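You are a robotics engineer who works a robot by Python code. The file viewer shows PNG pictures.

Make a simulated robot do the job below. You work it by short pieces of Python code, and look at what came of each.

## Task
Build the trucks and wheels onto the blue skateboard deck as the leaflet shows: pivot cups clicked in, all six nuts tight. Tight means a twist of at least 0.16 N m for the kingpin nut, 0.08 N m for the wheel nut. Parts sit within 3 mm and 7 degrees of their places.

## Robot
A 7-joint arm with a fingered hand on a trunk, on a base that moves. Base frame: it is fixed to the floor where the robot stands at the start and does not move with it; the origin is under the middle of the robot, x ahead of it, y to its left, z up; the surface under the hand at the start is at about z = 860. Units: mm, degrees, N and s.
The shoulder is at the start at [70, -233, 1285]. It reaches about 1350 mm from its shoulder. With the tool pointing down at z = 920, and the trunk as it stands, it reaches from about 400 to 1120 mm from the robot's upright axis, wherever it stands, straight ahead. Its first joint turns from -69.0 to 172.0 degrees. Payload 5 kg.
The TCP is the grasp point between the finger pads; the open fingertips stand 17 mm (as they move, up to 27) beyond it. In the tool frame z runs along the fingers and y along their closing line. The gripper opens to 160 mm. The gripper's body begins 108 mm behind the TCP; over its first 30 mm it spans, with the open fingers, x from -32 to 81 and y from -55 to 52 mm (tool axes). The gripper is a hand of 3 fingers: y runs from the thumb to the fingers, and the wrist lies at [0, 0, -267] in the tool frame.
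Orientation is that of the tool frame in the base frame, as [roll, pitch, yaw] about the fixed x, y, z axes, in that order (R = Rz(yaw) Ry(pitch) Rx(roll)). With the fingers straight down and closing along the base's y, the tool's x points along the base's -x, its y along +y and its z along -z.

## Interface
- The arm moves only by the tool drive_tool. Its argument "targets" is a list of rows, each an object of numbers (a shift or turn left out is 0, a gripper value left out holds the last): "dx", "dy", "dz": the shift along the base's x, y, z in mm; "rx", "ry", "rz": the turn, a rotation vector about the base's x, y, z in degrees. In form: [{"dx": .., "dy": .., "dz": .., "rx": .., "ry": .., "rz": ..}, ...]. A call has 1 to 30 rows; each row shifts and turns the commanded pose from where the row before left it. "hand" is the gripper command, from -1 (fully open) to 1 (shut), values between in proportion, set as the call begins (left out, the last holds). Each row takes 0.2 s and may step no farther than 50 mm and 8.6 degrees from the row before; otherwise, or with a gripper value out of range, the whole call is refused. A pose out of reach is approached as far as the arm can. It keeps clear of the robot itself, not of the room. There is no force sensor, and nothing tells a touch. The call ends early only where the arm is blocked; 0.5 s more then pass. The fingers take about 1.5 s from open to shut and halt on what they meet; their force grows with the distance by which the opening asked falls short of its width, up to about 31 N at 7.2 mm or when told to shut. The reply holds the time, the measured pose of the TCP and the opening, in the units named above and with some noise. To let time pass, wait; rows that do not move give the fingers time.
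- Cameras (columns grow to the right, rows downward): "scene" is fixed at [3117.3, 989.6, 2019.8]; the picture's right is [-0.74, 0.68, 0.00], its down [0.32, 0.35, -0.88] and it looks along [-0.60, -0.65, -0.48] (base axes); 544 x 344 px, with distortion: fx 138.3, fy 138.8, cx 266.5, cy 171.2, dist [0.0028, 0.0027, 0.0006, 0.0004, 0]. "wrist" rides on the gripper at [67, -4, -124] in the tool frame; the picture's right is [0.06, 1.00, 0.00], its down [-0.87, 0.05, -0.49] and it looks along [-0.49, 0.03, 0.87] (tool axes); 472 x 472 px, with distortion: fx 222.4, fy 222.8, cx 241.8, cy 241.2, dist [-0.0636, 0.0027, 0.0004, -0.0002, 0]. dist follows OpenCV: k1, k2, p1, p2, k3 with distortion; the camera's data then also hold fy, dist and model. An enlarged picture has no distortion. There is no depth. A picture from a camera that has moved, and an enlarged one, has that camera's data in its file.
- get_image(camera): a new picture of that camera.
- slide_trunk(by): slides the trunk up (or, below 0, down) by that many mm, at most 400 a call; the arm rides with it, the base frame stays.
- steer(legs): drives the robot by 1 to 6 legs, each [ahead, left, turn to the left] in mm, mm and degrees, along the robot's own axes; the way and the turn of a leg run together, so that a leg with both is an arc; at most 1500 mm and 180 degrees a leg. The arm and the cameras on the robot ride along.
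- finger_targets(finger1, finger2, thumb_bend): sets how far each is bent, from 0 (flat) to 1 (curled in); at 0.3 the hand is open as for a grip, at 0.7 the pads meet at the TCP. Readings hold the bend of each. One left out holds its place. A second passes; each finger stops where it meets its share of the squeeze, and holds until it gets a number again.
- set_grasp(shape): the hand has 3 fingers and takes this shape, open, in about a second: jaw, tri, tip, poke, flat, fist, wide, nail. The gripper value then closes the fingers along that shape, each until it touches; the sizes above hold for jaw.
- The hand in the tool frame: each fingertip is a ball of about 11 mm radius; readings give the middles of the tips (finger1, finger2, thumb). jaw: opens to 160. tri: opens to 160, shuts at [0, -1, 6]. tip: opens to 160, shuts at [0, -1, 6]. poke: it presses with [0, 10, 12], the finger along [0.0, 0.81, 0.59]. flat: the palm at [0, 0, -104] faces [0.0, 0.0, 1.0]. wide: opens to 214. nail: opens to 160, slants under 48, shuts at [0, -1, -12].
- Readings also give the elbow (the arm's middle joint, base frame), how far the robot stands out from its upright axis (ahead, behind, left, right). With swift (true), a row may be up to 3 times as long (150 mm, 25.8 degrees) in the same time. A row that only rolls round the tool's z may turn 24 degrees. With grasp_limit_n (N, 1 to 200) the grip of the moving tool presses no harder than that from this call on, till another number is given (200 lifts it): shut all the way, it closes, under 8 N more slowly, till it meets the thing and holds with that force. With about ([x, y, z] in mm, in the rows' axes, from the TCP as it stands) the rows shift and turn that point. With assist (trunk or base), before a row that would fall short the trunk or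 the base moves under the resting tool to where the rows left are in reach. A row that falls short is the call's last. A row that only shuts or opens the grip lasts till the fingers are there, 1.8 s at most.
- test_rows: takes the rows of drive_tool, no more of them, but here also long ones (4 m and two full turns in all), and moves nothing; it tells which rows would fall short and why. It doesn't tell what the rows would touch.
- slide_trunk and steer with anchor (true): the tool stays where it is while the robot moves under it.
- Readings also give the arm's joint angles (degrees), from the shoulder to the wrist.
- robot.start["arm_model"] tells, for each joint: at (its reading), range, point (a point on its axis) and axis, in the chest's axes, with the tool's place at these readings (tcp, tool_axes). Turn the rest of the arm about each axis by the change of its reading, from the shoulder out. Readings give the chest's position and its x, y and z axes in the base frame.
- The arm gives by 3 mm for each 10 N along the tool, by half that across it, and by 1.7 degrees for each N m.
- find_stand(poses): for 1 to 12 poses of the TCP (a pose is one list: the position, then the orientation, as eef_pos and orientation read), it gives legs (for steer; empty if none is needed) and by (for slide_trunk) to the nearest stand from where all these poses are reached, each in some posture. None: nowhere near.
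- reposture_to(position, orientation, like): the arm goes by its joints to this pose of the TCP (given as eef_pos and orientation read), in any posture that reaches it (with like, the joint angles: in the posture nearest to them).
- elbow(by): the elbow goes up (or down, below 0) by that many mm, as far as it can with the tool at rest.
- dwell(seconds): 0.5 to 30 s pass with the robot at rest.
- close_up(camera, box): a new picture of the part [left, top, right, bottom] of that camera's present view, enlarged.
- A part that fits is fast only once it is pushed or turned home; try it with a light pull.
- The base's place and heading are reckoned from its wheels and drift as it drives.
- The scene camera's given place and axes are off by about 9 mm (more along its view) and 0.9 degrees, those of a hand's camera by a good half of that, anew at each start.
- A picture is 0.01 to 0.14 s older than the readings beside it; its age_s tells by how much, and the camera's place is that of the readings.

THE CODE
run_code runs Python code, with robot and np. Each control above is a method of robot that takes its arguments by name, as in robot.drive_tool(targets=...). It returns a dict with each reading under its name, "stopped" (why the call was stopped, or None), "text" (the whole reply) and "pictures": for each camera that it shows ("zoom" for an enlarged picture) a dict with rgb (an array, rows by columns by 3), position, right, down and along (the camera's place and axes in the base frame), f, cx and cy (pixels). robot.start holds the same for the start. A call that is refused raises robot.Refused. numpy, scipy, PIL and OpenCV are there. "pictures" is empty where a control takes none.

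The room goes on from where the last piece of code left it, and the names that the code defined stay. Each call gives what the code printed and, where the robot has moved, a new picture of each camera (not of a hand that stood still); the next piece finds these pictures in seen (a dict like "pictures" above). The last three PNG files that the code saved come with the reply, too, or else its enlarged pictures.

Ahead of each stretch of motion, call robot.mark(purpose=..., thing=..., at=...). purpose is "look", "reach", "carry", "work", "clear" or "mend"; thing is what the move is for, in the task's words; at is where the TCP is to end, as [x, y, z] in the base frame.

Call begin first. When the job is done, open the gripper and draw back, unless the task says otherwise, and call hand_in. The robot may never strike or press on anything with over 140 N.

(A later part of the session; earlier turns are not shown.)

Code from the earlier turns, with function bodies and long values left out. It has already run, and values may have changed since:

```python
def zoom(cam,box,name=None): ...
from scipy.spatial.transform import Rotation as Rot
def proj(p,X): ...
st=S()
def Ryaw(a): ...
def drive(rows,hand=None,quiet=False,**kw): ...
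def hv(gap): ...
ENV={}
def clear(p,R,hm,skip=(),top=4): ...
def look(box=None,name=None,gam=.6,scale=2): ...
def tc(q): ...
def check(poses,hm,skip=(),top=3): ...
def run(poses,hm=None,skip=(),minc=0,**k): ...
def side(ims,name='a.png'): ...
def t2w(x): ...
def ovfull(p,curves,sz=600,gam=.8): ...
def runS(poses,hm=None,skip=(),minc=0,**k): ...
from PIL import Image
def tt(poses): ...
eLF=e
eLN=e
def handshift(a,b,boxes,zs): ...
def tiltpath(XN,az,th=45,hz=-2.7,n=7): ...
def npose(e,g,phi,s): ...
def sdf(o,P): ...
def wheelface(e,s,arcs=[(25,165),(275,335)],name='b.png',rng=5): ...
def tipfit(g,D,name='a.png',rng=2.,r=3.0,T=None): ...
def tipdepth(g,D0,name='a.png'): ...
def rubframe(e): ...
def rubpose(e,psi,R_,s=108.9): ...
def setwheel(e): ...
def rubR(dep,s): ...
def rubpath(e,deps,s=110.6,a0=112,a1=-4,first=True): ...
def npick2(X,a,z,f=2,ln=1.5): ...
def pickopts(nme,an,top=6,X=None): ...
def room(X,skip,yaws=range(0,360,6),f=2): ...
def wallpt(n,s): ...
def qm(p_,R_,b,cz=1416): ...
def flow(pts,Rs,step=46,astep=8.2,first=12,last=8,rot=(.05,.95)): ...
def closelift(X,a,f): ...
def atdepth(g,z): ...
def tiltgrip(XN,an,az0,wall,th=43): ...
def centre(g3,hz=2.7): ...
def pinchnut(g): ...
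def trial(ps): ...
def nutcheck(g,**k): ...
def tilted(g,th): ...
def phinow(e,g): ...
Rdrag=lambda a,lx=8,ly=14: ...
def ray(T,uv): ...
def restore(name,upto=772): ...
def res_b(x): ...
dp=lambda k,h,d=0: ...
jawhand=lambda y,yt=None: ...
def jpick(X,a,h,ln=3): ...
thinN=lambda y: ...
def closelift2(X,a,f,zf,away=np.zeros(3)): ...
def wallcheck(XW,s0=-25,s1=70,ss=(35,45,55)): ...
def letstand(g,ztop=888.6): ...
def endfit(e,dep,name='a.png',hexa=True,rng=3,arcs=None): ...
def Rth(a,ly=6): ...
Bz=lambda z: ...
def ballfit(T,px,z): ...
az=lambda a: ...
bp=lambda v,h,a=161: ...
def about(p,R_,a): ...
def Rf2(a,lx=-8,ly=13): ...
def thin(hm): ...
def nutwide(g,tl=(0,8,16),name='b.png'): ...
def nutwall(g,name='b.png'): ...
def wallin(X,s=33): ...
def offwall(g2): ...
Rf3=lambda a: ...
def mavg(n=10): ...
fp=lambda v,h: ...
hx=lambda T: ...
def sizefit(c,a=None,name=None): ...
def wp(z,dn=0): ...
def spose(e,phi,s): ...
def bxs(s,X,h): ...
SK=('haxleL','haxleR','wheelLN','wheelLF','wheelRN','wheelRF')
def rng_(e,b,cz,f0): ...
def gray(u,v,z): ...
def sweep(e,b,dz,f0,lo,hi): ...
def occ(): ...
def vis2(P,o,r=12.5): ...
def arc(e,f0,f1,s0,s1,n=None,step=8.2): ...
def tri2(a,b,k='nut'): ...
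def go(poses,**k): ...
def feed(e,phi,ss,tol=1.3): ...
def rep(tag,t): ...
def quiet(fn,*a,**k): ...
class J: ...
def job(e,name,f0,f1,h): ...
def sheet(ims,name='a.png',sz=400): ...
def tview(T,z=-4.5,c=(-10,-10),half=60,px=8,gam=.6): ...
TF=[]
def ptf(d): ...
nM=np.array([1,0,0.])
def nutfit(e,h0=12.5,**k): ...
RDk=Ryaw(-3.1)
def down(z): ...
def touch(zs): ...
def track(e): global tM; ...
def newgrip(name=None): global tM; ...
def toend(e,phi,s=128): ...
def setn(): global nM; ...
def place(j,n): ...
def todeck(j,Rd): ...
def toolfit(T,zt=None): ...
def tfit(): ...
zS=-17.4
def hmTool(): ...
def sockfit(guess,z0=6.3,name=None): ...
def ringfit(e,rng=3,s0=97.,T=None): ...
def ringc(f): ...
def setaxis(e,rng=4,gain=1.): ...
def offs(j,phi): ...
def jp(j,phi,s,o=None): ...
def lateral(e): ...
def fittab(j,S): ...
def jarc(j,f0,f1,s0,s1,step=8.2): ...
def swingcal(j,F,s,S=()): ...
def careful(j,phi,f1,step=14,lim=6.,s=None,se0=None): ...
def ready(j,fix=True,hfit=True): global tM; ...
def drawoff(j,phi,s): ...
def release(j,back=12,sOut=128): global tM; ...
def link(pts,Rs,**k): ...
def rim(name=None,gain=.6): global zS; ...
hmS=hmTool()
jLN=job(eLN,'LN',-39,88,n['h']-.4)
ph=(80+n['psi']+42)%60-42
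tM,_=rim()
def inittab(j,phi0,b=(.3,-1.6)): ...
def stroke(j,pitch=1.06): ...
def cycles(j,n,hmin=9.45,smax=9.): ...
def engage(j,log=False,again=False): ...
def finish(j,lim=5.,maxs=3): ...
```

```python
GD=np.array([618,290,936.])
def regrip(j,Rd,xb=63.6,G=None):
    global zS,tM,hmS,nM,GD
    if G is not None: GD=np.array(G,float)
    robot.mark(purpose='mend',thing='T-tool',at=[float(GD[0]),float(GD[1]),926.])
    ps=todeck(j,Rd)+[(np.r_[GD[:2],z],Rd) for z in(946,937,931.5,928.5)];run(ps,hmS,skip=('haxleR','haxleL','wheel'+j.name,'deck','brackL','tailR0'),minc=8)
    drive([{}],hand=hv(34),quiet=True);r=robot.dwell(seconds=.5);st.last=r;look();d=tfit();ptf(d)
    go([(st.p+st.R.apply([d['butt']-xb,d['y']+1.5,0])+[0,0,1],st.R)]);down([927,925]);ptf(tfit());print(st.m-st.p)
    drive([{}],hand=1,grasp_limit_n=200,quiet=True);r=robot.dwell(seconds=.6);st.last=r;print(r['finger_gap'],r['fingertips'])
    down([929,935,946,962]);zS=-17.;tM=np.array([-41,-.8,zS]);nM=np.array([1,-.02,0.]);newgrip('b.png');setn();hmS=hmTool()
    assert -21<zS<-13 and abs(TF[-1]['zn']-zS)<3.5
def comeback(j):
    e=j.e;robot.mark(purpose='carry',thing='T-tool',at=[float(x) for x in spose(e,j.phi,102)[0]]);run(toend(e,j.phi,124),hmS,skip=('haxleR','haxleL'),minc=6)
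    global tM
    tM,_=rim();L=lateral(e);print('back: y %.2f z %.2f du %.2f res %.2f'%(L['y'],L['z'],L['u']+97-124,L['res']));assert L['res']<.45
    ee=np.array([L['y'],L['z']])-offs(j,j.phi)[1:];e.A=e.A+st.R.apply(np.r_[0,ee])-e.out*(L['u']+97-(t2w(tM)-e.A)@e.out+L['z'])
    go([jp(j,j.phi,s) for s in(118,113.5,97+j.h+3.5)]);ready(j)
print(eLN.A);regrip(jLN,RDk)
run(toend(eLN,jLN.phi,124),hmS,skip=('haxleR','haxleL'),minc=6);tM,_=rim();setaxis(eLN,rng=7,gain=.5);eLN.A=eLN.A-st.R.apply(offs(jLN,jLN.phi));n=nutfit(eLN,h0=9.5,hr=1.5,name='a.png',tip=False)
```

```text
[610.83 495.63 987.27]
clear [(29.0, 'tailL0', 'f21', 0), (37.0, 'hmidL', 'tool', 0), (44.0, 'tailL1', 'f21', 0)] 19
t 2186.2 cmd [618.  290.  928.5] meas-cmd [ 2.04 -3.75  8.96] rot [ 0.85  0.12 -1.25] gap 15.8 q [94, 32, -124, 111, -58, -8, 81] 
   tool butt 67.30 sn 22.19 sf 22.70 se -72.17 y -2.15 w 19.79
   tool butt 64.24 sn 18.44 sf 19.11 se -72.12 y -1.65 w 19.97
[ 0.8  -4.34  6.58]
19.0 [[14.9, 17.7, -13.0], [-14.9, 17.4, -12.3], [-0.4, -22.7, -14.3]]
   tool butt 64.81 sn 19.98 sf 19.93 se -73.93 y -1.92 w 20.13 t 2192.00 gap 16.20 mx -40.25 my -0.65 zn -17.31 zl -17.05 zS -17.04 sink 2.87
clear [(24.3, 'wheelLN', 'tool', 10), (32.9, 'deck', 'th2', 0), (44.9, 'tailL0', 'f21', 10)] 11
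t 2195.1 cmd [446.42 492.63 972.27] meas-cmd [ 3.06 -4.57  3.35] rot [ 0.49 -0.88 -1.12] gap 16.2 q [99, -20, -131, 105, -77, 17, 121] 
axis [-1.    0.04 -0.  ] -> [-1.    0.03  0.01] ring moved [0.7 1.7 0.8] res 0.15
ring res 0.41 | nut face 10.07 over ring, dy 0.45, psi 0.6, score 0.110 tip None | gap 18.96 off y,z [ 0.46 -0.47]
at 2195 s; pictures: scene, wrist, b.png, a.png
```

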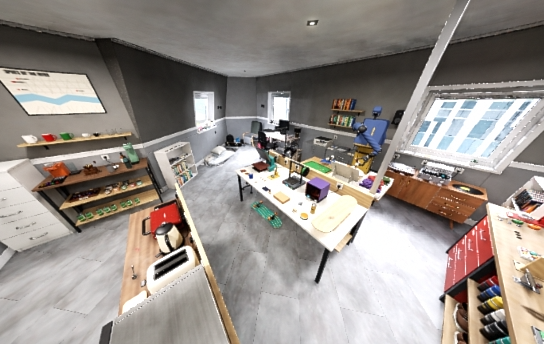

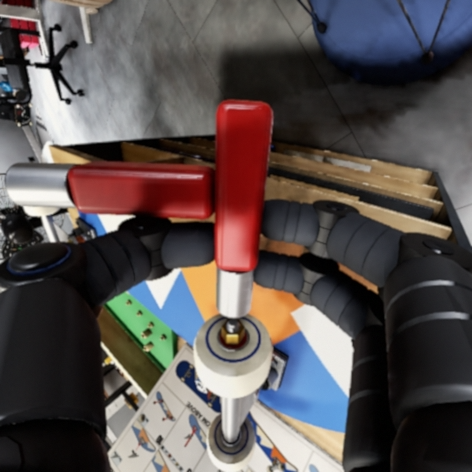

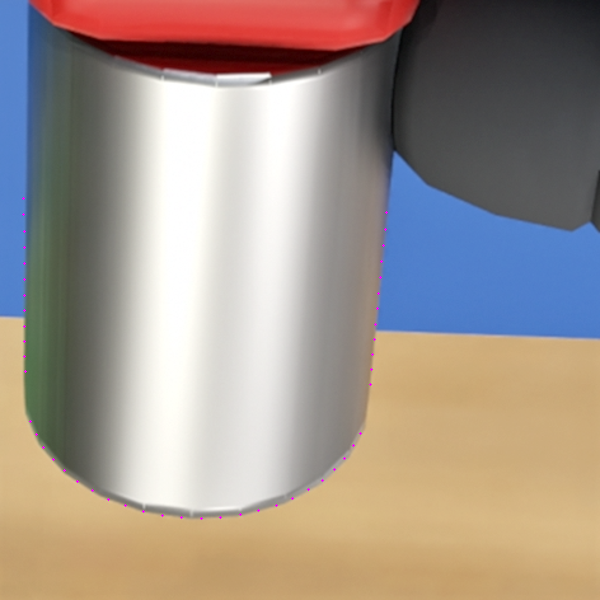

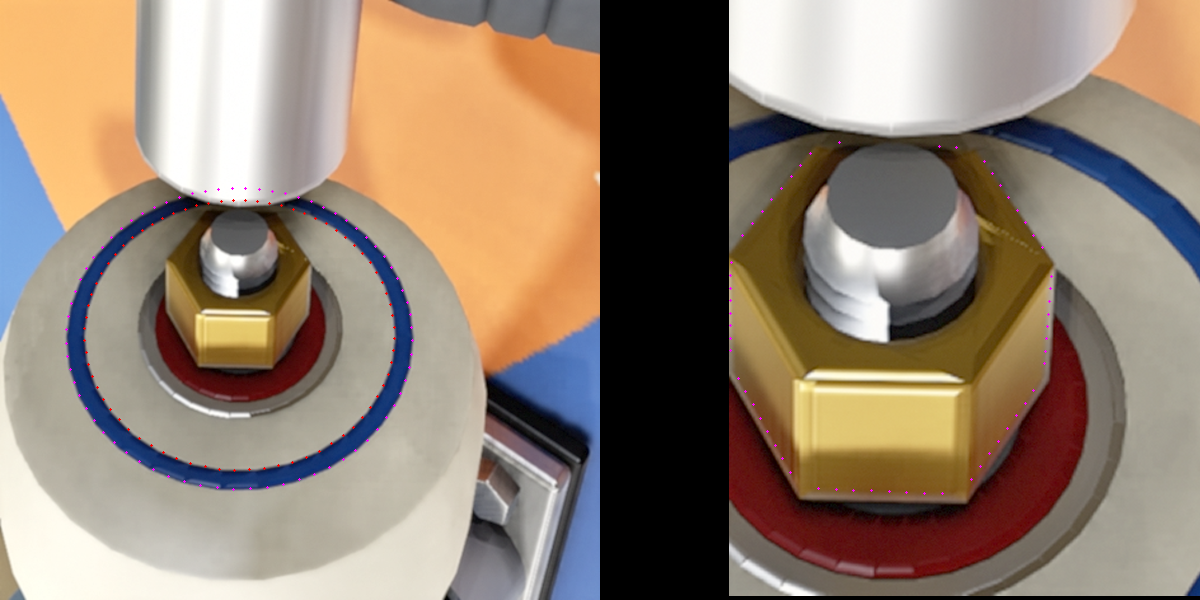

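```python
_ready=ready
def ready(j,**k):
    n=_ready(j,**k);L=j.L=lateral(j.e);j.off=max(abs(L['y']),.7*abs(L['z']));return n
def engage(j,log=False):
    e=j.e;sN=97+j.h;P=[jp(j,j.phi,sN+1.5)]
    if getattr(j,'off',9)>.7:
        for k in range(2):
            go([jp(j,j.phi,sN+1.8-.4*k)]);L=lateral(e);ee=np.array([L['y'],L['z']])
            if L['res']>.45 or (abs(ee)<[.7,1.]).all(): break
            print('  centring',ee.round(2));e.A=e.A+st.R.apply(np.r_[0,.75*np.clip(ee,-2,2)])
        P=[]
    go(P+[jp(j,j.phi,sN-1),jp(j,j.phi,sN-2.8)]);L=lateral(e);deep=j.h-L['u']
    if deep<1.6:
        if deep<-.6: print('  blocked? in by %.2f y %.2f z %.2f'%(deep,L['y'],L['z']));return False
        go([jp(j,j.phi+1,sN-4.4)]);L=lateral(e);d2=j.h-L['u'];print('  in by %.2f then %.2f y %.2f z %.2f'%(deep,d2,L['y'],L['z']));return d2>1.7 and d2-deep>.6
    if log: print('  in by %.2f y %.2f z %.2f'%(deep,L['y'],L['z']))
    return True
robot.mark(purpose='work',thing='left near wheel nut',at=[float(x) for x in spose(eLN,-37,101)[0]])
go([jp(jLN,jLN.phi,s) for s in(118,113,97+jLN.h+3.3)]);ready(jLN);ok=finish(jLN,maxs=3);print(ok)
sheet(jLN.ims[-3:],'b.png');print(st.last['clock'])
```

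```text
LN #7 h 9.42 (count 9.42) psi -0.1 | du -0.85 y 0.38 z 0.63 res 0.18 | mouth [-39.8  -0.7 -17.7] zn -17.5 butt 65.4 sink 0.7 se -74.0 w 21.04 gap 16.2
phi   -6 twist  -0.1 lag -0.64 | ring y  0.83 z  0.13 s 101.8 res 0.18 | sn 19.3 sf 18.8 gap 15.8 off [0. 0.]
phi   22 twist  -0.9 lag -0.62 | ring y  0.04 z -0.02 s 102.6 res 0.22 | sn 19.5 sf 19.2 gap 15.5 off [0.4 0. ]
phi   50 twist  -1.1 lag -0.35 | ring y  0.26 z -0.79 s 104.2 res 0.22 | sn 20.0 sf 19.5 gap 15.4 off [0.4 0. ]
phi   59 twist  -1.0 lag -0.69 | ring y  0.12 z -0.78 s 104.3 res 0.21 | sn 20.2 sf 19.6 gap 15.4 off [0.4 0. ]
phi   72 twist  -1.7 lag -0.80 | ring y -0.39 z -1.45 s 105.1 res 0.21 | sn 20.8 sf 20.3 gap 15.4 off [0. 0.]
phi   85 twist  -0.7 lag -0.54 | ring y  0.36 z -1.33 s 105.2 res 0.21 | sn 20.2 sf 18.2 gap 15.4 off [ 0.  -0.7]
phi   88 twist  -0.8 lag -0.49 | ring y -0.04 z -1.07 s 104.6 res 0.23 | sn 20.3 sf 19.2 gap 15.4 off [ 0.  -1.4]
LN #8 h 9.08 (count 9.08) psi 0.1 | du -0.84 y -1.08 z 1.43 res 0.16 | mouth [-39.5  -0.6 -18. ] zn -19.0 butt 65.7 sink 2.8 se -72.4 w 20.42 gap 15.6
  in by 0.74 then 2.11 y 0.56 z -0.96
phi  -21 twist  -0.3 lag -0.47 | ring y  0.76 z -1.19 s 103.8 res 0.18 | sn 21.1 sf 19.8 gap 15.7 off [0. 0.]
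phi   -8 twist   0.1 lag -0.74 | ring y  0.90 z -0.23 s 102.7 res 0.17 | sn 20.4 sf 19.7 gap 15.7 off [ 0.4 -0.6]
phi    5 twist  -0.1 lag -0.80 | ring y  0.57 z -0.48 s 103.0 res 0.19 | sn 20.5 sf 20.1 gap 15.6 off [ 0.8 -0.6]
phi   18 twist  -0.7 lag -0.75 | ring y -0.19 z  0.06 s 103.1 res 0.20 | sn 20.8 sf 20.5 gap 15.5 off [ 1.1 -0.6]
phi   31 twist  -0.6 lag -0.49 | ring y -0.29 z  0.40 s 102.5 res 0.20 | sn 21.1 sf 20.6 gap 15.3 off [ 1.1 -0.6]
phi   44 twist  -0.3 lag -0.16 | ring y -0.44 z  0.79 s 102.1 res 0.19 | sn 20.9 sf 20.8 gap 15.1 off [ 1.1 -0.6]
phi   57 twist  -0.3 lag -0.43 | ring y -1.32 z  2.06 s 102.9 res 0.34 | sn 21.4 sf 21.6 gap 15.1 off [ 1.1 -0.6]
phi   70 twist  -0.8 lag -0.47 | ring y -0.72 z -0.38 s 103.7 res 0.22 | sn 21.7 sf 21.1 gap 15.4 off [0.5 0.2]
phi   83 twist  -0.2 lag -0.41 | ring y -0.28 z -1.18 s 104.6 res 0.23 | sn 21.3 sf 20.2 gap 15.5 off [0.1 0.2]
phi   88 twist   0.2 lag -0.18 | ring y -0.02 z -1.23 s 104.7 res 0.21 | sn 21.2 sf 20.0 gap 15.4 off [ 0.1 -0.4]
LN #9 h 8.74 (count 8.73) psi -0.9 | du 0.70 y -0.07 z 0.83 res 0.16 | mouth [-39.3  -0.7 -18.2] zn -19.5 butt 65.9 sink 5.2 se -70.8 w 19.95 gap 14.7
  in by 0.68 then 2.38 y 0.47 z -0.79
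phi  -21 twist   1.8 lag -0.34 | ring y  1.01 z -0.35 s 102.8 res 0.18 | sn 21.9 sf 20.4 gap 15.1 off [0. 0.]
phi  -17 twist   2.0 lag -0.44 | ring y  0.72 z  0.02 s 102.4 res 0.16 | sn 21.8 sf 20.9 gap 15.1 off [0.5 0. ]
phi  -13 twist   2.0 lag -0.37 | ring y  0.49 z -0.03 s 102.4 res 0.18 | sn 21.8 sf 21.1 gap 15.1 off [0.5 0. ]
phi   -9 twist   2.5 lag -0.11 | ring y  0.89 z -0.08 s 102.4 res 0.20 | sn 21.5 sf 20.7 gap 15.1 off [0.5 0. ]
phi   -6 twist   4.1 lag -0.02 | ring y  1.27 z  0.06 s 102.2 res 0.19 | sn 21.4 sf 20.3 gap 14.8 off [0.5 0. ]
phi   -3 twist   5.3 lag  0.26 | ring y  1.17 z  0.33 s 102.0 res 0.19 | sn 21.2 sf 19.9 gap 15.3 off [0.5 0. ]
True
2234.9
at 2235 s; pictures: scene, wrist, b.png
```

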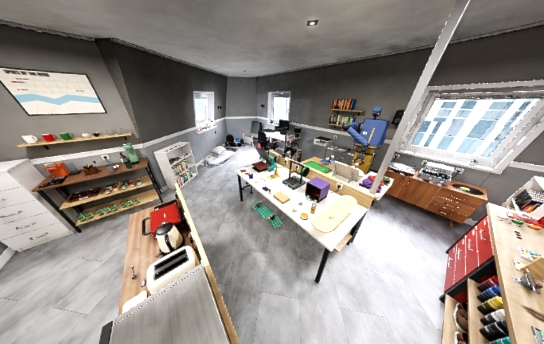

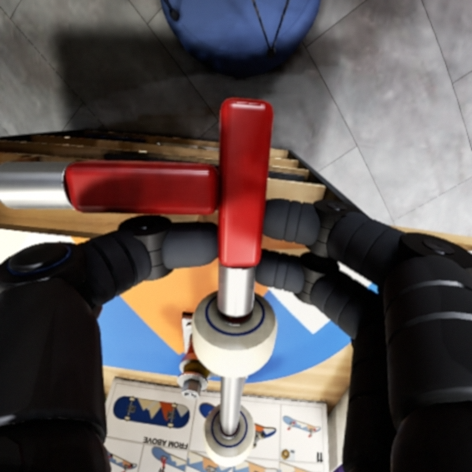

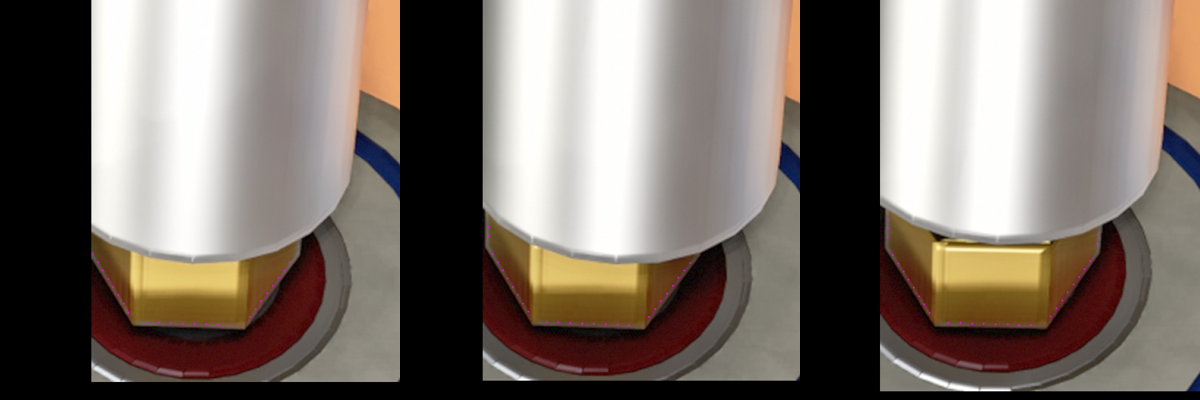

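```python
release(jLN,back=9,sOut=127);setn();hmS=hmTool()
nm,H=hmS;print([(n_,h.round(0).tolist()) for n_,h in zip(nm,H) if n_ in('f20','f21')])
eLF.out=-eLN.out.copy();print(eLF.A,eLN.A);eLF.A=eLN.A+[3,-1,0]
p1,R1=spose(eLF,20,140)
robot.mark(purpose='carry',thing='T-tool',at=[float(x) for x in spose(eLF,-4,104)[0]])
ps=flow([st.p+[-3,0,60],(520,490,1075),(690,490,1080),p1+[0,0,55],p1],[Ryaw(60),Ryaw(125),R1],step=50,astep=13,rot=(.14,.86))
print(len(ps),check(ps,hmS,('haxleL',),5),tt(ps))
runS(ps,hmS,skip=('haxleL',),minc=12)
tM,_=rim();ptf(TF[-1]);setaxis(eLF,rng=9,gain=.7);n=nutfit(eLF,h0=12,hr=2,name='b.png')
```

```text
unloaded: twist 2.0 lag -0.64
   tool butt 65.99 sn 21.92 sf 21.18 se -71.12 y -1.82 w 19.73 t 2237.00 gap 15.90 mx -39.17 my -0.68 zn -18.93 zl -18.46 zS -18.35 sink 4.38
ring res 0.29 | nut face 8.94 over ring, dy 0.12, psi -5.6, score 0.099 tip 14.05 | gap 23.08 off y,z [0.68 1.23]
flats at 42.6
[('f20', [-15.0, 36.0, -113.0, 16.0]), ('f20', [-15.0, 40.0, -106.0, 16.0]), ('f20', [-15.0, 43.0, -100.0, 16.0]), ('f20', [-15.0, 47.0, -93.0, 16.0]), ('f20', [-15.0, 50.0, -86.0, 16.0]), ('f20', [-15.0, 54.0, -79.0, 16.0]), ('f20', [-15.0, 57.0, -73.0, 16.0]), ('f20', [-15.0, 61.0, -66.0, 16.0]), ('f20', [-15.0, 65.0, -59.0, 16.0]), ('f21', [-15.0, 65.0, -59.0, 14.0]), ('f21', [-15.0, 62.0, -54.0, 14.0]), ('f21', [-15.0, 60.0, -50.0, 14.0]), ('f21', [-15.0, 57.0, -45.0, 13.0]), ('f21', [-15.0, 55.0, -40.0, 13.0]), ('f21', [-15.0, 53.0, -35.0, 13.0]), ('f21', [-15.0, 50.0, -31.0, 13.0]), ('f21', [-15.0, 48.0, -26.0, 13.0]), ('f21', [-15.0, 45.0, -21.0, 12.0])]
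[613.99 488.22 988.23] [612.27 496.82 987.45]
20 [(25.5, 'wheelLN', 'tool', 0), (41.1, 'wheelLF', 'tool', 19), (56.1, 'deck', 'tool', 19), (61.1, 'tailL0', 'f21', 0), (61.4, 'hmidL', 'tool', 0)] every row is in reach
fingertips at the last pose, as now bent (base frame): [[810.0, 467.0, 991.0], [780.0, 469.0, 991.0], [797.0, 502.0, 979.0]]
clear [(25.5, 'wheelLN', 'tool', 0), (41.1, 'wheelLF', 'tool', 19), (56.1, 'deck', 'tool', 19)] 20
t 2241.4 cmd [794.06 483.16 969.74] meas-cmd [ 0.63 -2.97  3.32] rot [-0.41 -0.06 -1.25] gap 15.9 q [98, -9, -135, 70, -69, 19, -100] 
   tool butt 65.64 sn 22.49 sf 22.30 se -70.28 y -1.96 w 18.74 t 2241.40 gap 15.90 mx -39.39 my -0.78 zn -19.78 zl -18.29 zS -18.31 sink 6.18
axis [ 1.   -0.03 -0.01] -> [ 1.   -0.02 -0.  ] ring moved [ 2.3 -3.4  1.1] res 0.14
ring res 0.14 | nut face 12.08 over ring, dy -0.38, psi -24.9, score 0.104 tip 13.88 | gap 29.45 off y,z [4.03 0.81]
at 2241 s; pictures: scene, wrist, a.png, b.png
```

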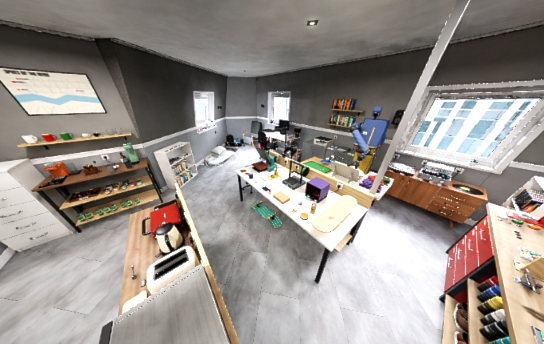

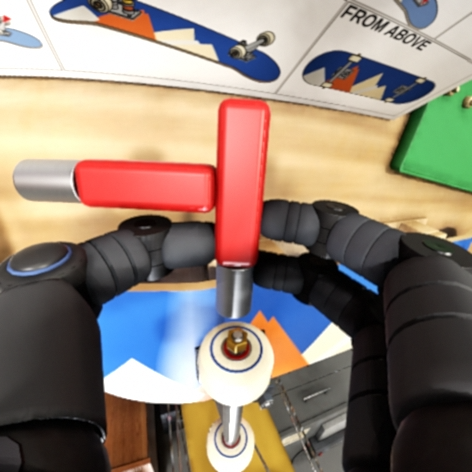

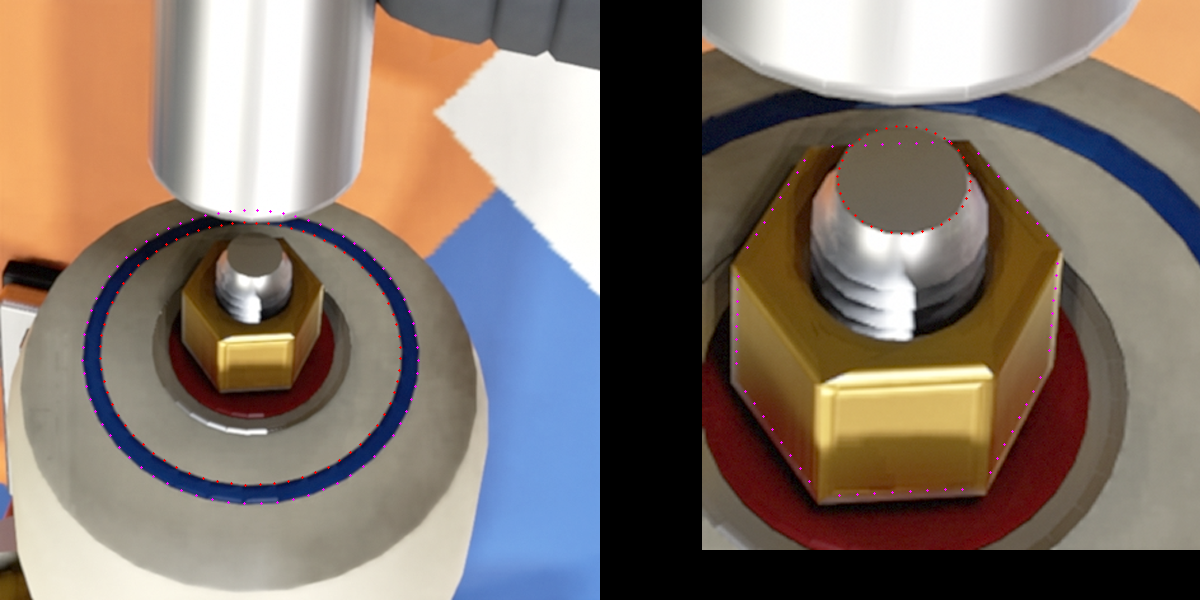

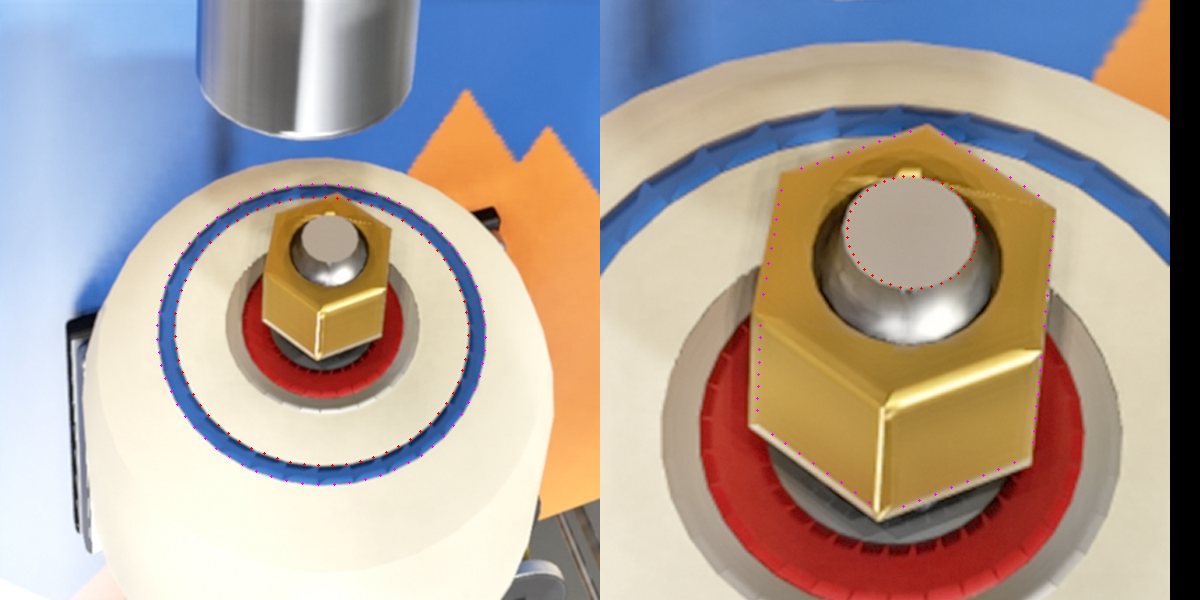

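```python
def boxpts(o,step=2.):
    _,c,M,h=o;P=[]
    for a in range(3):
        b,d=[k for k in range(3) if k!=a]
        for sb in(-1,1):
            for sd in(-1,1):
                for t in np.arange(-h[a],h[a],step): v=np.zeros(3);v[a]=t;v[b]=sb*h[b];v[d]=sd*h[d];P.append(c+M@v)
    return np.array(P)
def ovenv(names,box_=(0,0,472,472),sz=900):
    T=tc(zoom('wrist',list(box_)));cv=[]
    for n_ in names:
        P=st.R.inv().apply(boxpts(ENV[n_])-st.p);P=P[(P-T['position'])@T['along']>20];cv.append(proj(T,P))
    return ovfull(T,cv,sz,.6)
jLF=job(eLF,'LF',-95,32,11.8);jLF.tab=None;ph=20+n['psi']-60
ims=[ovenv(['brackL','deck'],(300,150,472,322),700)]
go(arc(eLF,20,-20,140,126));setaxis(eLF,rng=4,gain=.5);ims.append(ovenv(['brackL','deck'],(200,60,472,332),700))
go(arc(eLF,-20,ph,126,122));tM,_=rim();setaxis(eLF,rng=4,gain=.35);n=nutfit(eLF,h0=12,hr=2,name=None,tip=False);ptf(TF[-1]);side(ims,'a.png');ovenv(['brackL','deck']).save('b.png')
for f in(-97,-90,-80,-65,-50,-35): print(f,clear(*spose(eLF,f,101),hmS,SK,2))
print(eLF.A,tt(arc(eLF,ph,40,104,104,step=5)))
```

```text
axis [ 1.   -0.02 -0.  ] -> [ 1.   -0.02  0.  ] ring moved [-0.1 -0.7 -0.2] res 0.13
axis [ 1.   -0.02  0.  ] -> [ 1.   -0.03  0.01] ring moved [-0.3 -1.1 -1.7] res 0.15
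ring res 0.39 | nut face 12.32 over ring, dy 0.57, psi 0.7, score 0.128 tip None | gap 13.65 off y,z [ 1.44 -0.12]
   tool butt 65.46 sn 23.02 sf 22.03 se -70.46 y -2.04 w 18.67 t 2244.80 gap 15.70 mx -39.38 my -0.78 zn -19.17 zl -17.79 zS -18.00 sink 7.57
-97 [(5.7, 'brackL', 'f20'), (6.6, 'deck', 'palm')]
-90 [(5.6, 'brackL', 'f20'), (8.8, 'deck', 'f20')]
-80 [(5.5, 'brackL', 'f20'), (8.9, 'deck', 'f20')]
-65 [(6.0, 'brackL', 'f20'), (10.3, 'deck', 'f20')]
-50 [(14.1, 'brackL', 'f21'), (16.8, 'deck', 'f21')]
-35 [(20.4, 'brackL', 'f21'), (23.1, 'deck', 'f21')]
[617.29 490.1  985.33] every row is in reach
fingertips at the last pose, as now bent (base frame): [[777.0, 465.0, 998.0], [747.0, 467.0, 997.0], [764.0, 494.0, 974.0]]
at 2245 s; pictures: scene, wrist, a.png, b.png
```

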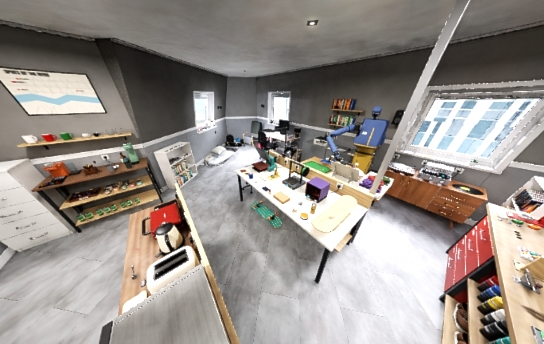

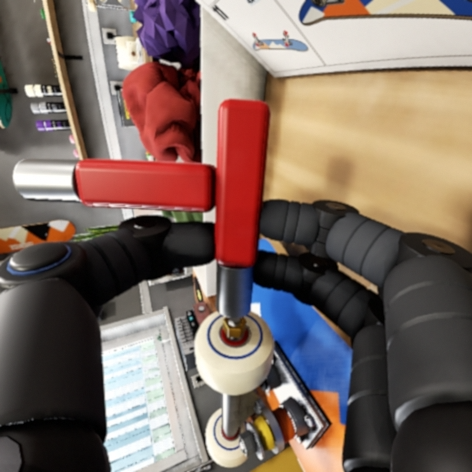

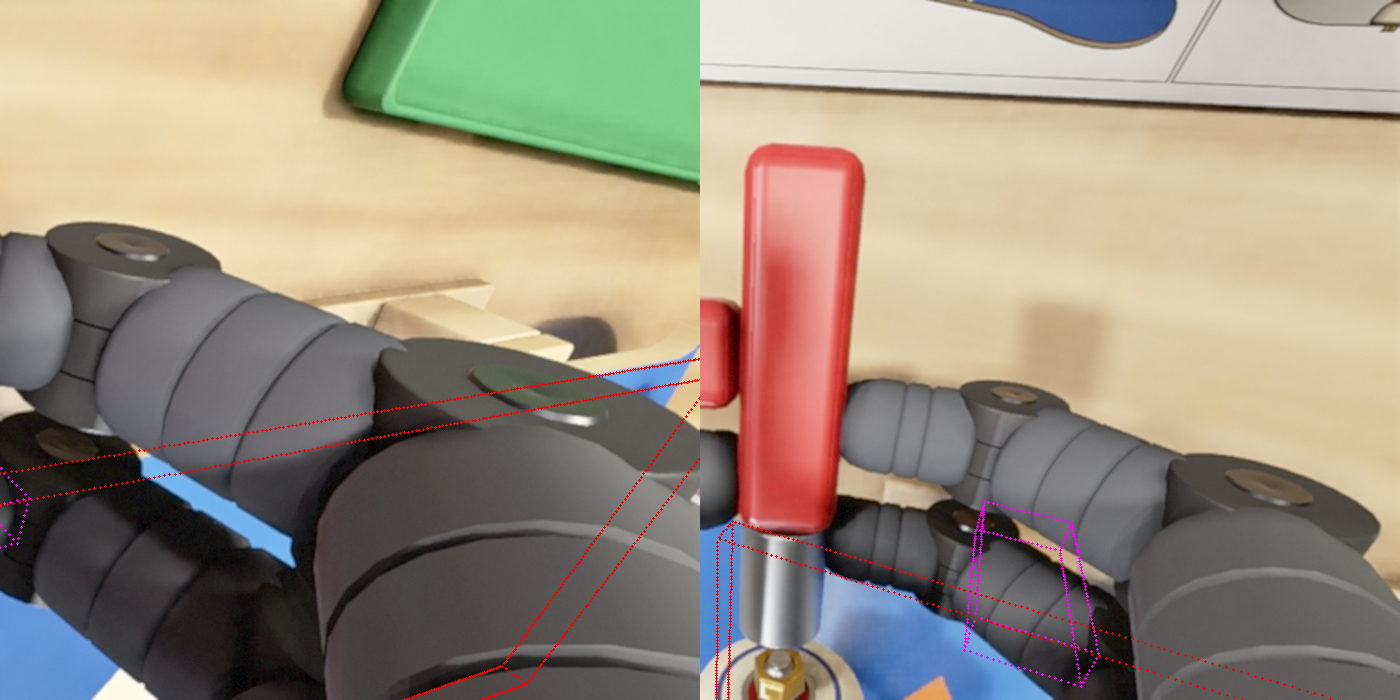

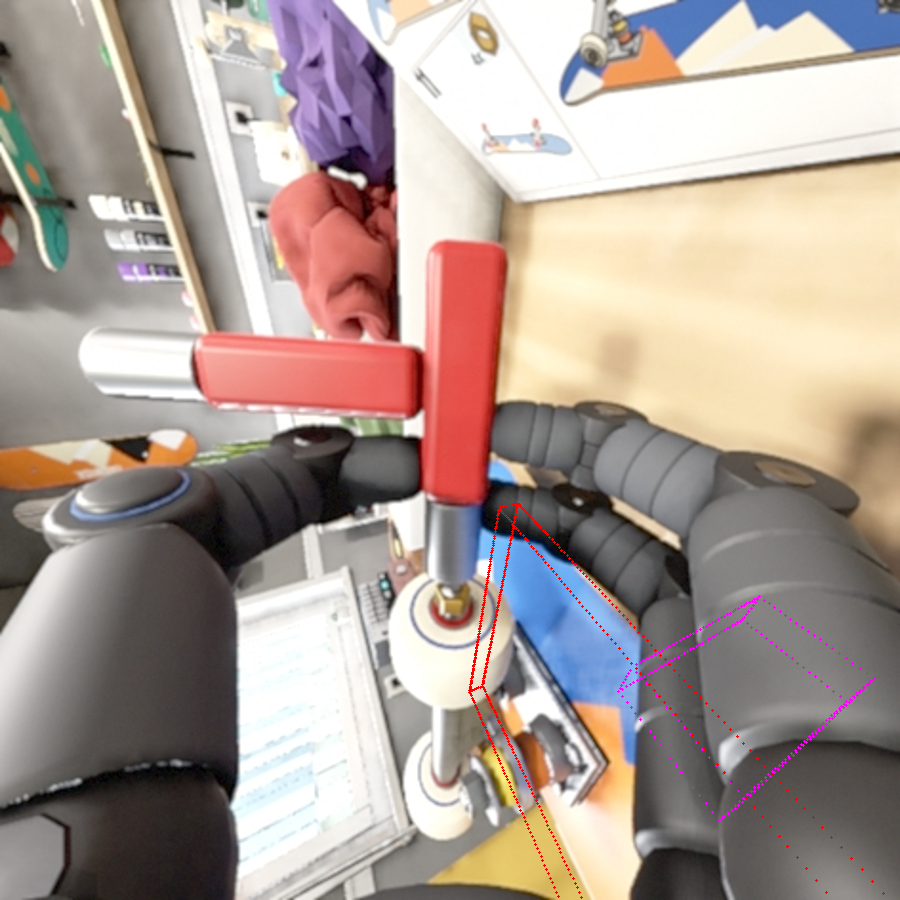

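```python
def stroke(j,pitch=1.06):
    e=j.e;sN=97+j.h;dh=pitch*(j.f1-j.b-j.phi)/360;sE=max(sN-4.6,j.smin);P=[jp(j,j.phi+2,sE+.7),jp(j,j.phi+5,sE)];a=j.phi+5;out=[];stops=[f for f in j.K[1:] if f>a+12] if j.err>.75 else [j.f1];err=0
    for f in stops:
        s2=sE-(dh+.4)*(f-a)/(j.f1-j.phi);r=go(P+jarc(j,a,f,sE,s2,step=5.));assert not r['stopped'];sE=s2;P=[];a=f;L=lateral(e);ee=np.array([L['y'],L['z']]);out.append((int(f),float(round(L['y'],1)),float(round(L['z'],1)),float(round(L['u']+97-sE,1))))
        if L['res']<.45:
            c=.6*np.clip(ee,-1.5,1.5)*(abs(ee)>[.3,.45]);err=max(err,abs(ee[0]),.7*abs(ee[1]))
            j.tab[f]=j.tab[f]+c
            if len(stops)>1:
                for k in j.K:
                    if k>f: j.tab[k]=j.tab[k]+.4*c
    j.err=err if j.n>=1 else 9;d=tfit();tw=(j.se0-d['se'])/.8;print('   ',out,'twist %.1f'%tw);j.h-=dh;j.n+=1;j.cur=(j.f1,sE,offs(j,j.f1)[1:],tw)
    if tw>4.5 and j.h<9.3: return 'seated'
    j.phi=j.f0;sO=97+j.h+3.;r=go([jp(j,j.f1-1,sE+2.5),jp(j,j.f1-3,sO),jp(j,j.f1-4,sO+.8)]+jarc(j,j.f1-4,j.f0,sO+.8,sO));assert not r['stopped']
def cycles(j,n,hmin=9.3,smax=10.5):
    for k in range(n):
        if j.h<hmin: print('near the seat');return True
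        if np.mean([d['sink'] for d in TF[-2:]])>smax or TF[-1]['w']<17.9 or zS>-13 or TF[-1]['butt']>68: print('tool has crept');return False
        if not engage(j): return False
        if stroke(j): print('seated');return True
        ready(j)
    return True
jLF.smin=102.6;jLF.phi=ph;inittab(jLF,ph);robot.mark(purpose='work',thing='left far wheel nut',at=[float(x) for x in spose(eLF,ph,103)[0]])
go([jp(jLF,ph,s) for s in(117,113.5,97+jLF.h+3)]);ready(jLF);print(cycles(jLF,3));sheet(jLF.ims);print(st.last['clock'],{k:v.round(1) for k,v in jLF.tab.items()})
```

```text
LF #0 h 12.09 (count 11.80) psi 1.5 | du -0.18 y -0.48 z 0.70 res 0.16 | mouth [-39.5  -0.8 -17.9] zn -19.3 butt 65.5 sink 7.5 se -70.5 w 18.64 gap 15.7
  in by 0.04 then 0.99 y 0.42 z 1.35
False
2247.4 {-95: array([ 0.8, -0.1]), -57: array([-0.2, -0.1]), -13: array([-1.1, -0.8]), 32: array([-1.3, -2.1])}
at 2247 s; pictures: scene, wrist, a.png
```

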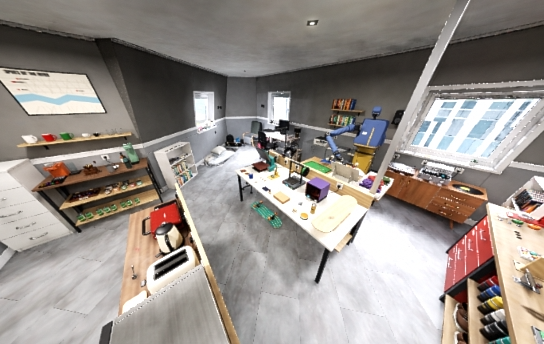

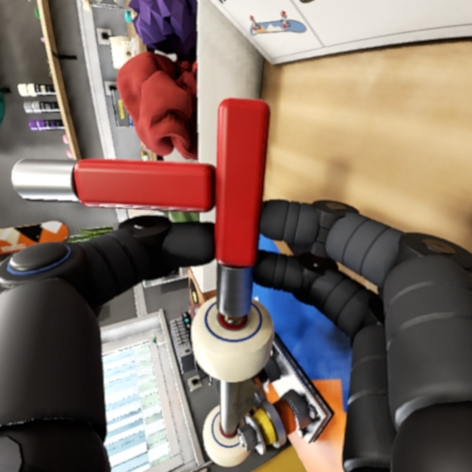

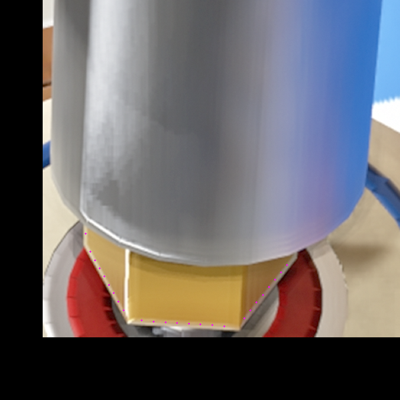

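```python
for p_,R_,r in st.log[-5:]:
    dm=np.array(r['eef_pos'])-p_;Rm=Rot.from_euler('xyz',r['orientation'],degrees=True);print(r['clock'],'s %.1f'%((p_+R_.apply(tM)-eLF.A)@eLF.out),'meas-cmd tool',R_.inv().apply(dm).round(1),'rot',R_.inv().apply((Rm*R_.inv()).as_rotvec(degrees=True)).round(2),r['fingertips'],r['finger_gap'])
d=tfit();ptf(d);print(sockfit([tM[0],tM[1]],zS),tM);L=lateral(eLF);print({k:round(v,2) for k,v in L.items() if k!='f'})
n=nutfit(eLF,h0=12,hr=1,name='a.png',tip=False,f=L['f'])
p=robot.close_up(camera='scene',box=[335,150,375,190])['pictures']['zoom'];Image.fromarray(p['rgb']).resize((900,int(900*p['rgb'].shape[0]/p['rgb'].shape[1])),Image.BICUBIC).save('b.png')
```

```text
2242.9 s 126.1 meas-cmd tool [ 1.8  3.1 -4.8] rot [-0.88 -0.02  1.44] [[15.1, 17.3, -13.5], [-15.6, 16.4, -12.6], [-0.5, -19.1, -14.3]] 15.9
2244.8 s 122.1 meas-cmd tool [ 0.3 -0.4 -3.7] rot [-0.47 -0.11  1.35] [[15.1, 17.3, -13.5], [-15.6, 16.4, -12.6], [-0.5, -19.1, -14.3]] 15.7
2245.8 s 111.7 meas-cmd tool [ 2.3 -0.4 -5.7] rot [-0.18  0.28  1.35] [[15.1, 17.3, -13.5], [-15.6, 16.4, -12.6], [-0.5, -19.1, -14.3]] 15.7
2246.7 s 106.0 meas-cmd tool [ 4.8 -0.8 -4.9] rot [-0.18  0.28  1.35] [[15.1, 17.3, -13.5], [-14.7, 16.8, -11.9], [-0.5, -19.1, -14.3]] 15.6
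2247.4 s 104.4 meas-cmd tool [ 1.8 -1.5 -5.9] rot [-0.48  0.15  1.31] [[15.1, 17.3, -13.5], [-14.7, 16.8, -11.9], [-0.5, -19.1, -14.3]] 15.6
   tool butt 65.76 sn 22.89 sf 21.85 se -71.02 y -2.11 w 18.71
[-38.75  -0.7   10.53] [-39.52  -0.77 -17.89]
{'y': np.float64(0.42), 'z': np.float64(1.35), 'u': np.float64(10.81), 'res': 0.18}
ring res 0.42 | nut face 12.21 over ring, dy 0.62, psi -0.1, score 0.144 tip None | gap 1.01 off y,z [-0.21  2.19]
at 2247 s; pictures: a.png, b.png
```

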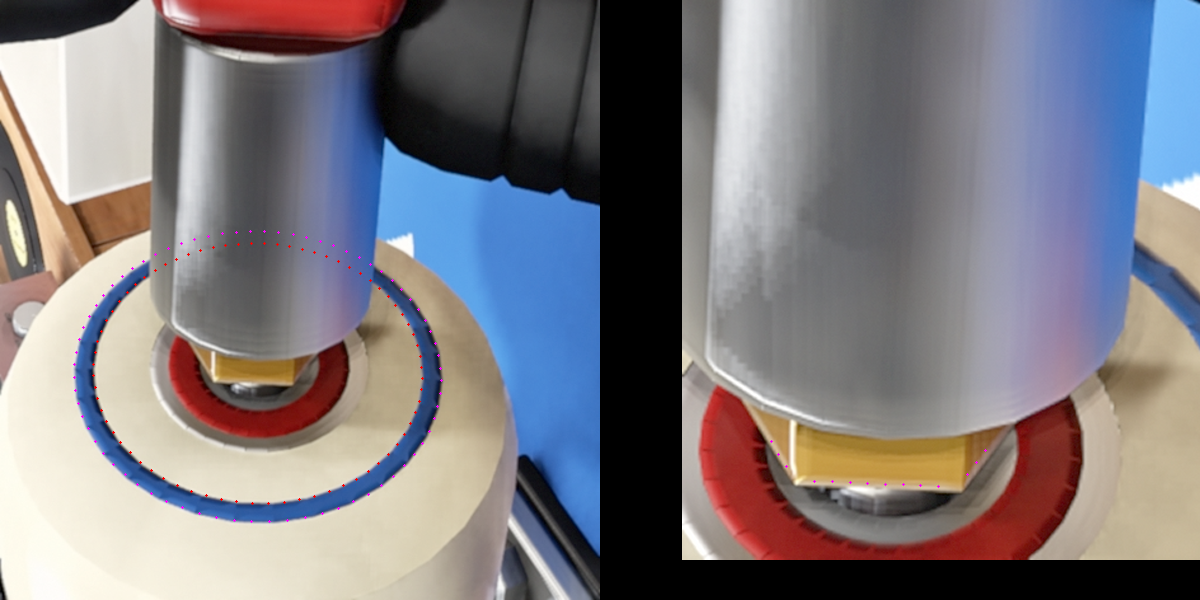

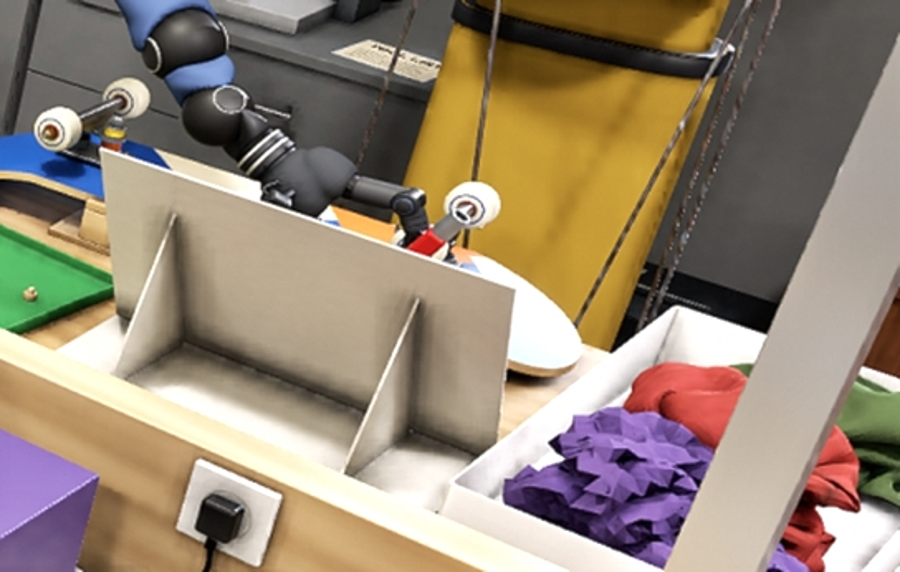

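```python
def engage(j,log=False,pre=None):
    e=j.e;sN=97+j.h;check_=getattr(j,'off',9)>.45
    for tr in range(3):
        P=[jp(j,j.phi,sN+1.5)]
        if pre is not None:
            e.A=e.A+st.R.apply(np.r_[0,np.clip(pre,-1.8,1.8)]);go([jp(j,j.phi,sN+2.8)]);check_=True
        if check_:
            for k in range(2):
                go([jp(j,j.phi,sN+1.8-.5*k)]);L=lateral(e);ee=np.array([L['y'],L['z']])
                if L['res']>.45 or (abs(ee)<[.7,.85]).all(): break
                print('  centring',ee.round(2));e.A=e.A+st.R.apply(np.r_[0,.75*np.clip(ee,-2,2)])
            P=[]
        go(P+[jp(j,j.phi,sN-1),jp(j,j.phi,sN-2.9)]);L=lateral(e);deep=j.h-L['u']-.7*L['z']
        if deep>=1.4: return True
        if deep>.2:
            go([jp(j,j.phi+1,max(sN-4.4,j.smin))]);L=lateral(e);d2=j.h-L['u']-.7*L['z'];print('  in by %.2f then %.2f y %.2f z %.2f'%(deep,d2,L['y'],L['z']))
            if d2>1.5 and d2-deep>.5: return True
        print('  blocked: in by %.2f y %.2f z %.2f res %.2f'%(deep,L['y'],L['z'],L['res']))
        if L['res']>.45 or tr==1: return False
        pre=np.array([L['y'],L['z']])
if engage(jLF,pre=np.array([0.,1.3])):
    if not stroke(jLF): ready(jLF);print(cycles(jLF,2))
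sheet(jLF.ims);print(st.last['clock'],{k:v.round(1) for k,v in jLF.tab.items()})
```

```text
blocked: in by -1.63 y 0.23 z -0.11 res 0.17
  blocked: in by -1.62 y 0.52 z -0.04 res 0.17
2252.1 {-95: array([ 0.8, -0.1]), -57: array([-0.2, -0.1]), -13: array([-1.1, -0.8]), 32: array([-1.3, -2.1])}
at 2252 s; pictures: scene, wrist, a.png
```

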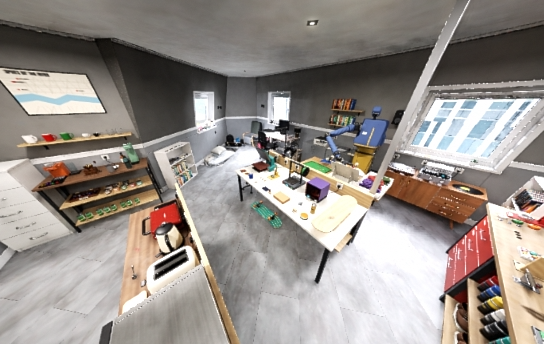

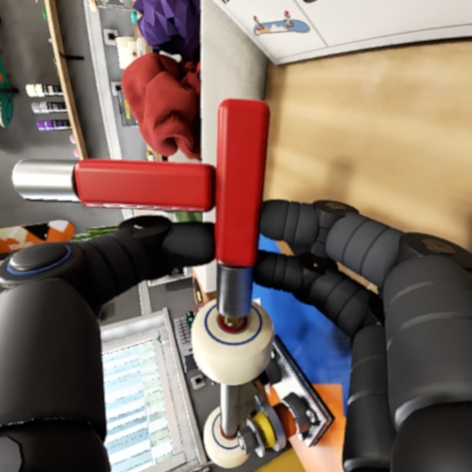

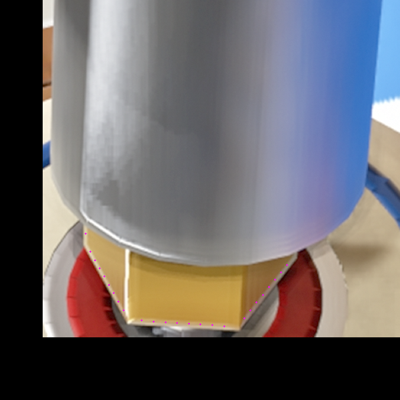

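```python
def engage(j,log=False,start=True):
    e=j.e;sN=97+j.h;check_=getattr(j,'off',9)>.45 and start;pre=None
    for tr in range(2):
        P=[jp(j,j.phi,sN+1.3)] if start or tr else []
        if pre is not None:
            e.A=e.A+st.R.apply(np.r_[0,np.clip(pre,-1.8,1.8)]);go([jp(j,j.phi,sN+2.8)]);check_=True
        if check_:
            for k in range(2):
                s=sN+1.8-.5*k;go([jp(j,j.phi,s)]);L=lateral(e);ee=np.array([L['y'],L['z']]);du=L['u']+L['z']+97-s
                if L['res']>.45: break
                if abs(du)>1.3: e.A=e.A-e.out*.8*np.clip(du,-4,4);print('  along',round(du,1))
                if (abs(ee)<[.7,.85]).all(): break
                print('  centring',ee.round(2));e.A=e.A+st.R.apply(np.r_[0,.75*np.clip(ee,-2,2)])
            P=[]
        go(P+[jp(j,j.phi,sN-1),jp(j,j.phi,sN-2.7)]);L=lateral(e);deep=j.h-L['u']-.7*L['z']
        if log: print('  in by %.2f y %.2f z %.2f'%(deep,L['y'],L['z']))
        if deep>=1.4: return True
        if deep>.2:
            go([jp(j,j.phi+1,max(sN-4.2,j.smin))]);L=lateral(e);d2=j.h-L['u']-.7*L['z'];print('  in by %.2f then %.2f y %.2f z %.2f'%(deep,d2,L['y'],L['z']))
            if d2>1.5 and d2-deep>.5: return True
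        print('  blocked: in by %.2f y %.2f z %.2f res %.2f'%(deep,L['y'],L['z'],L['res']))
        return False
L=lateral(eLF);s=(t2w(tM)-eLF.A)@eLF.out;du=L['u']+L['z']+97-s;print(du);eLF.A=eLF.A-eLF.out*(du-.3);jLF.h=11.9
if engage(jLF,log=True,start=False):
    if not stroke(jLF): ready(jLF);print(cycles(jLF,2))
else: ptf(tfit());print(sockfit([tM[0],tM[1]],zS),tM);nutfit(eLF,h0=12,hr=1,name='b.png',tip=False)
sheet(jLF.ims);print(st.last['clock'],{k:v.round(1) for k,v in jLF.tab.items()})
```

```text
4.505376020709392
  in by -0.17 y 0.51 z 0.11
  blocked: in by -0.17 y 0.51 z 0.11 res 0.16
   tool butt 65.72 sn 23.07 sf 22.05 se -70.83 y -2.05 w 18.76
[-38.91  -0.82  10.55] [-39.52  -0.77 -17.89]
ring res 0.48 | nut face 12.15 over ring, dy 0.63, psi 1.2, score 0.139 tip None | gap 0.63 off y,z [-0.16  0.79]
2252.8 {-95: array([ 0.8, -0.1]), -57: array([-0.2, -0.1]), -13: array([-1.1, -0.8]), 32: array([-1.3, -2.1])}
at 2253 s; pictures: scene, wrist, b.png, a.png
```

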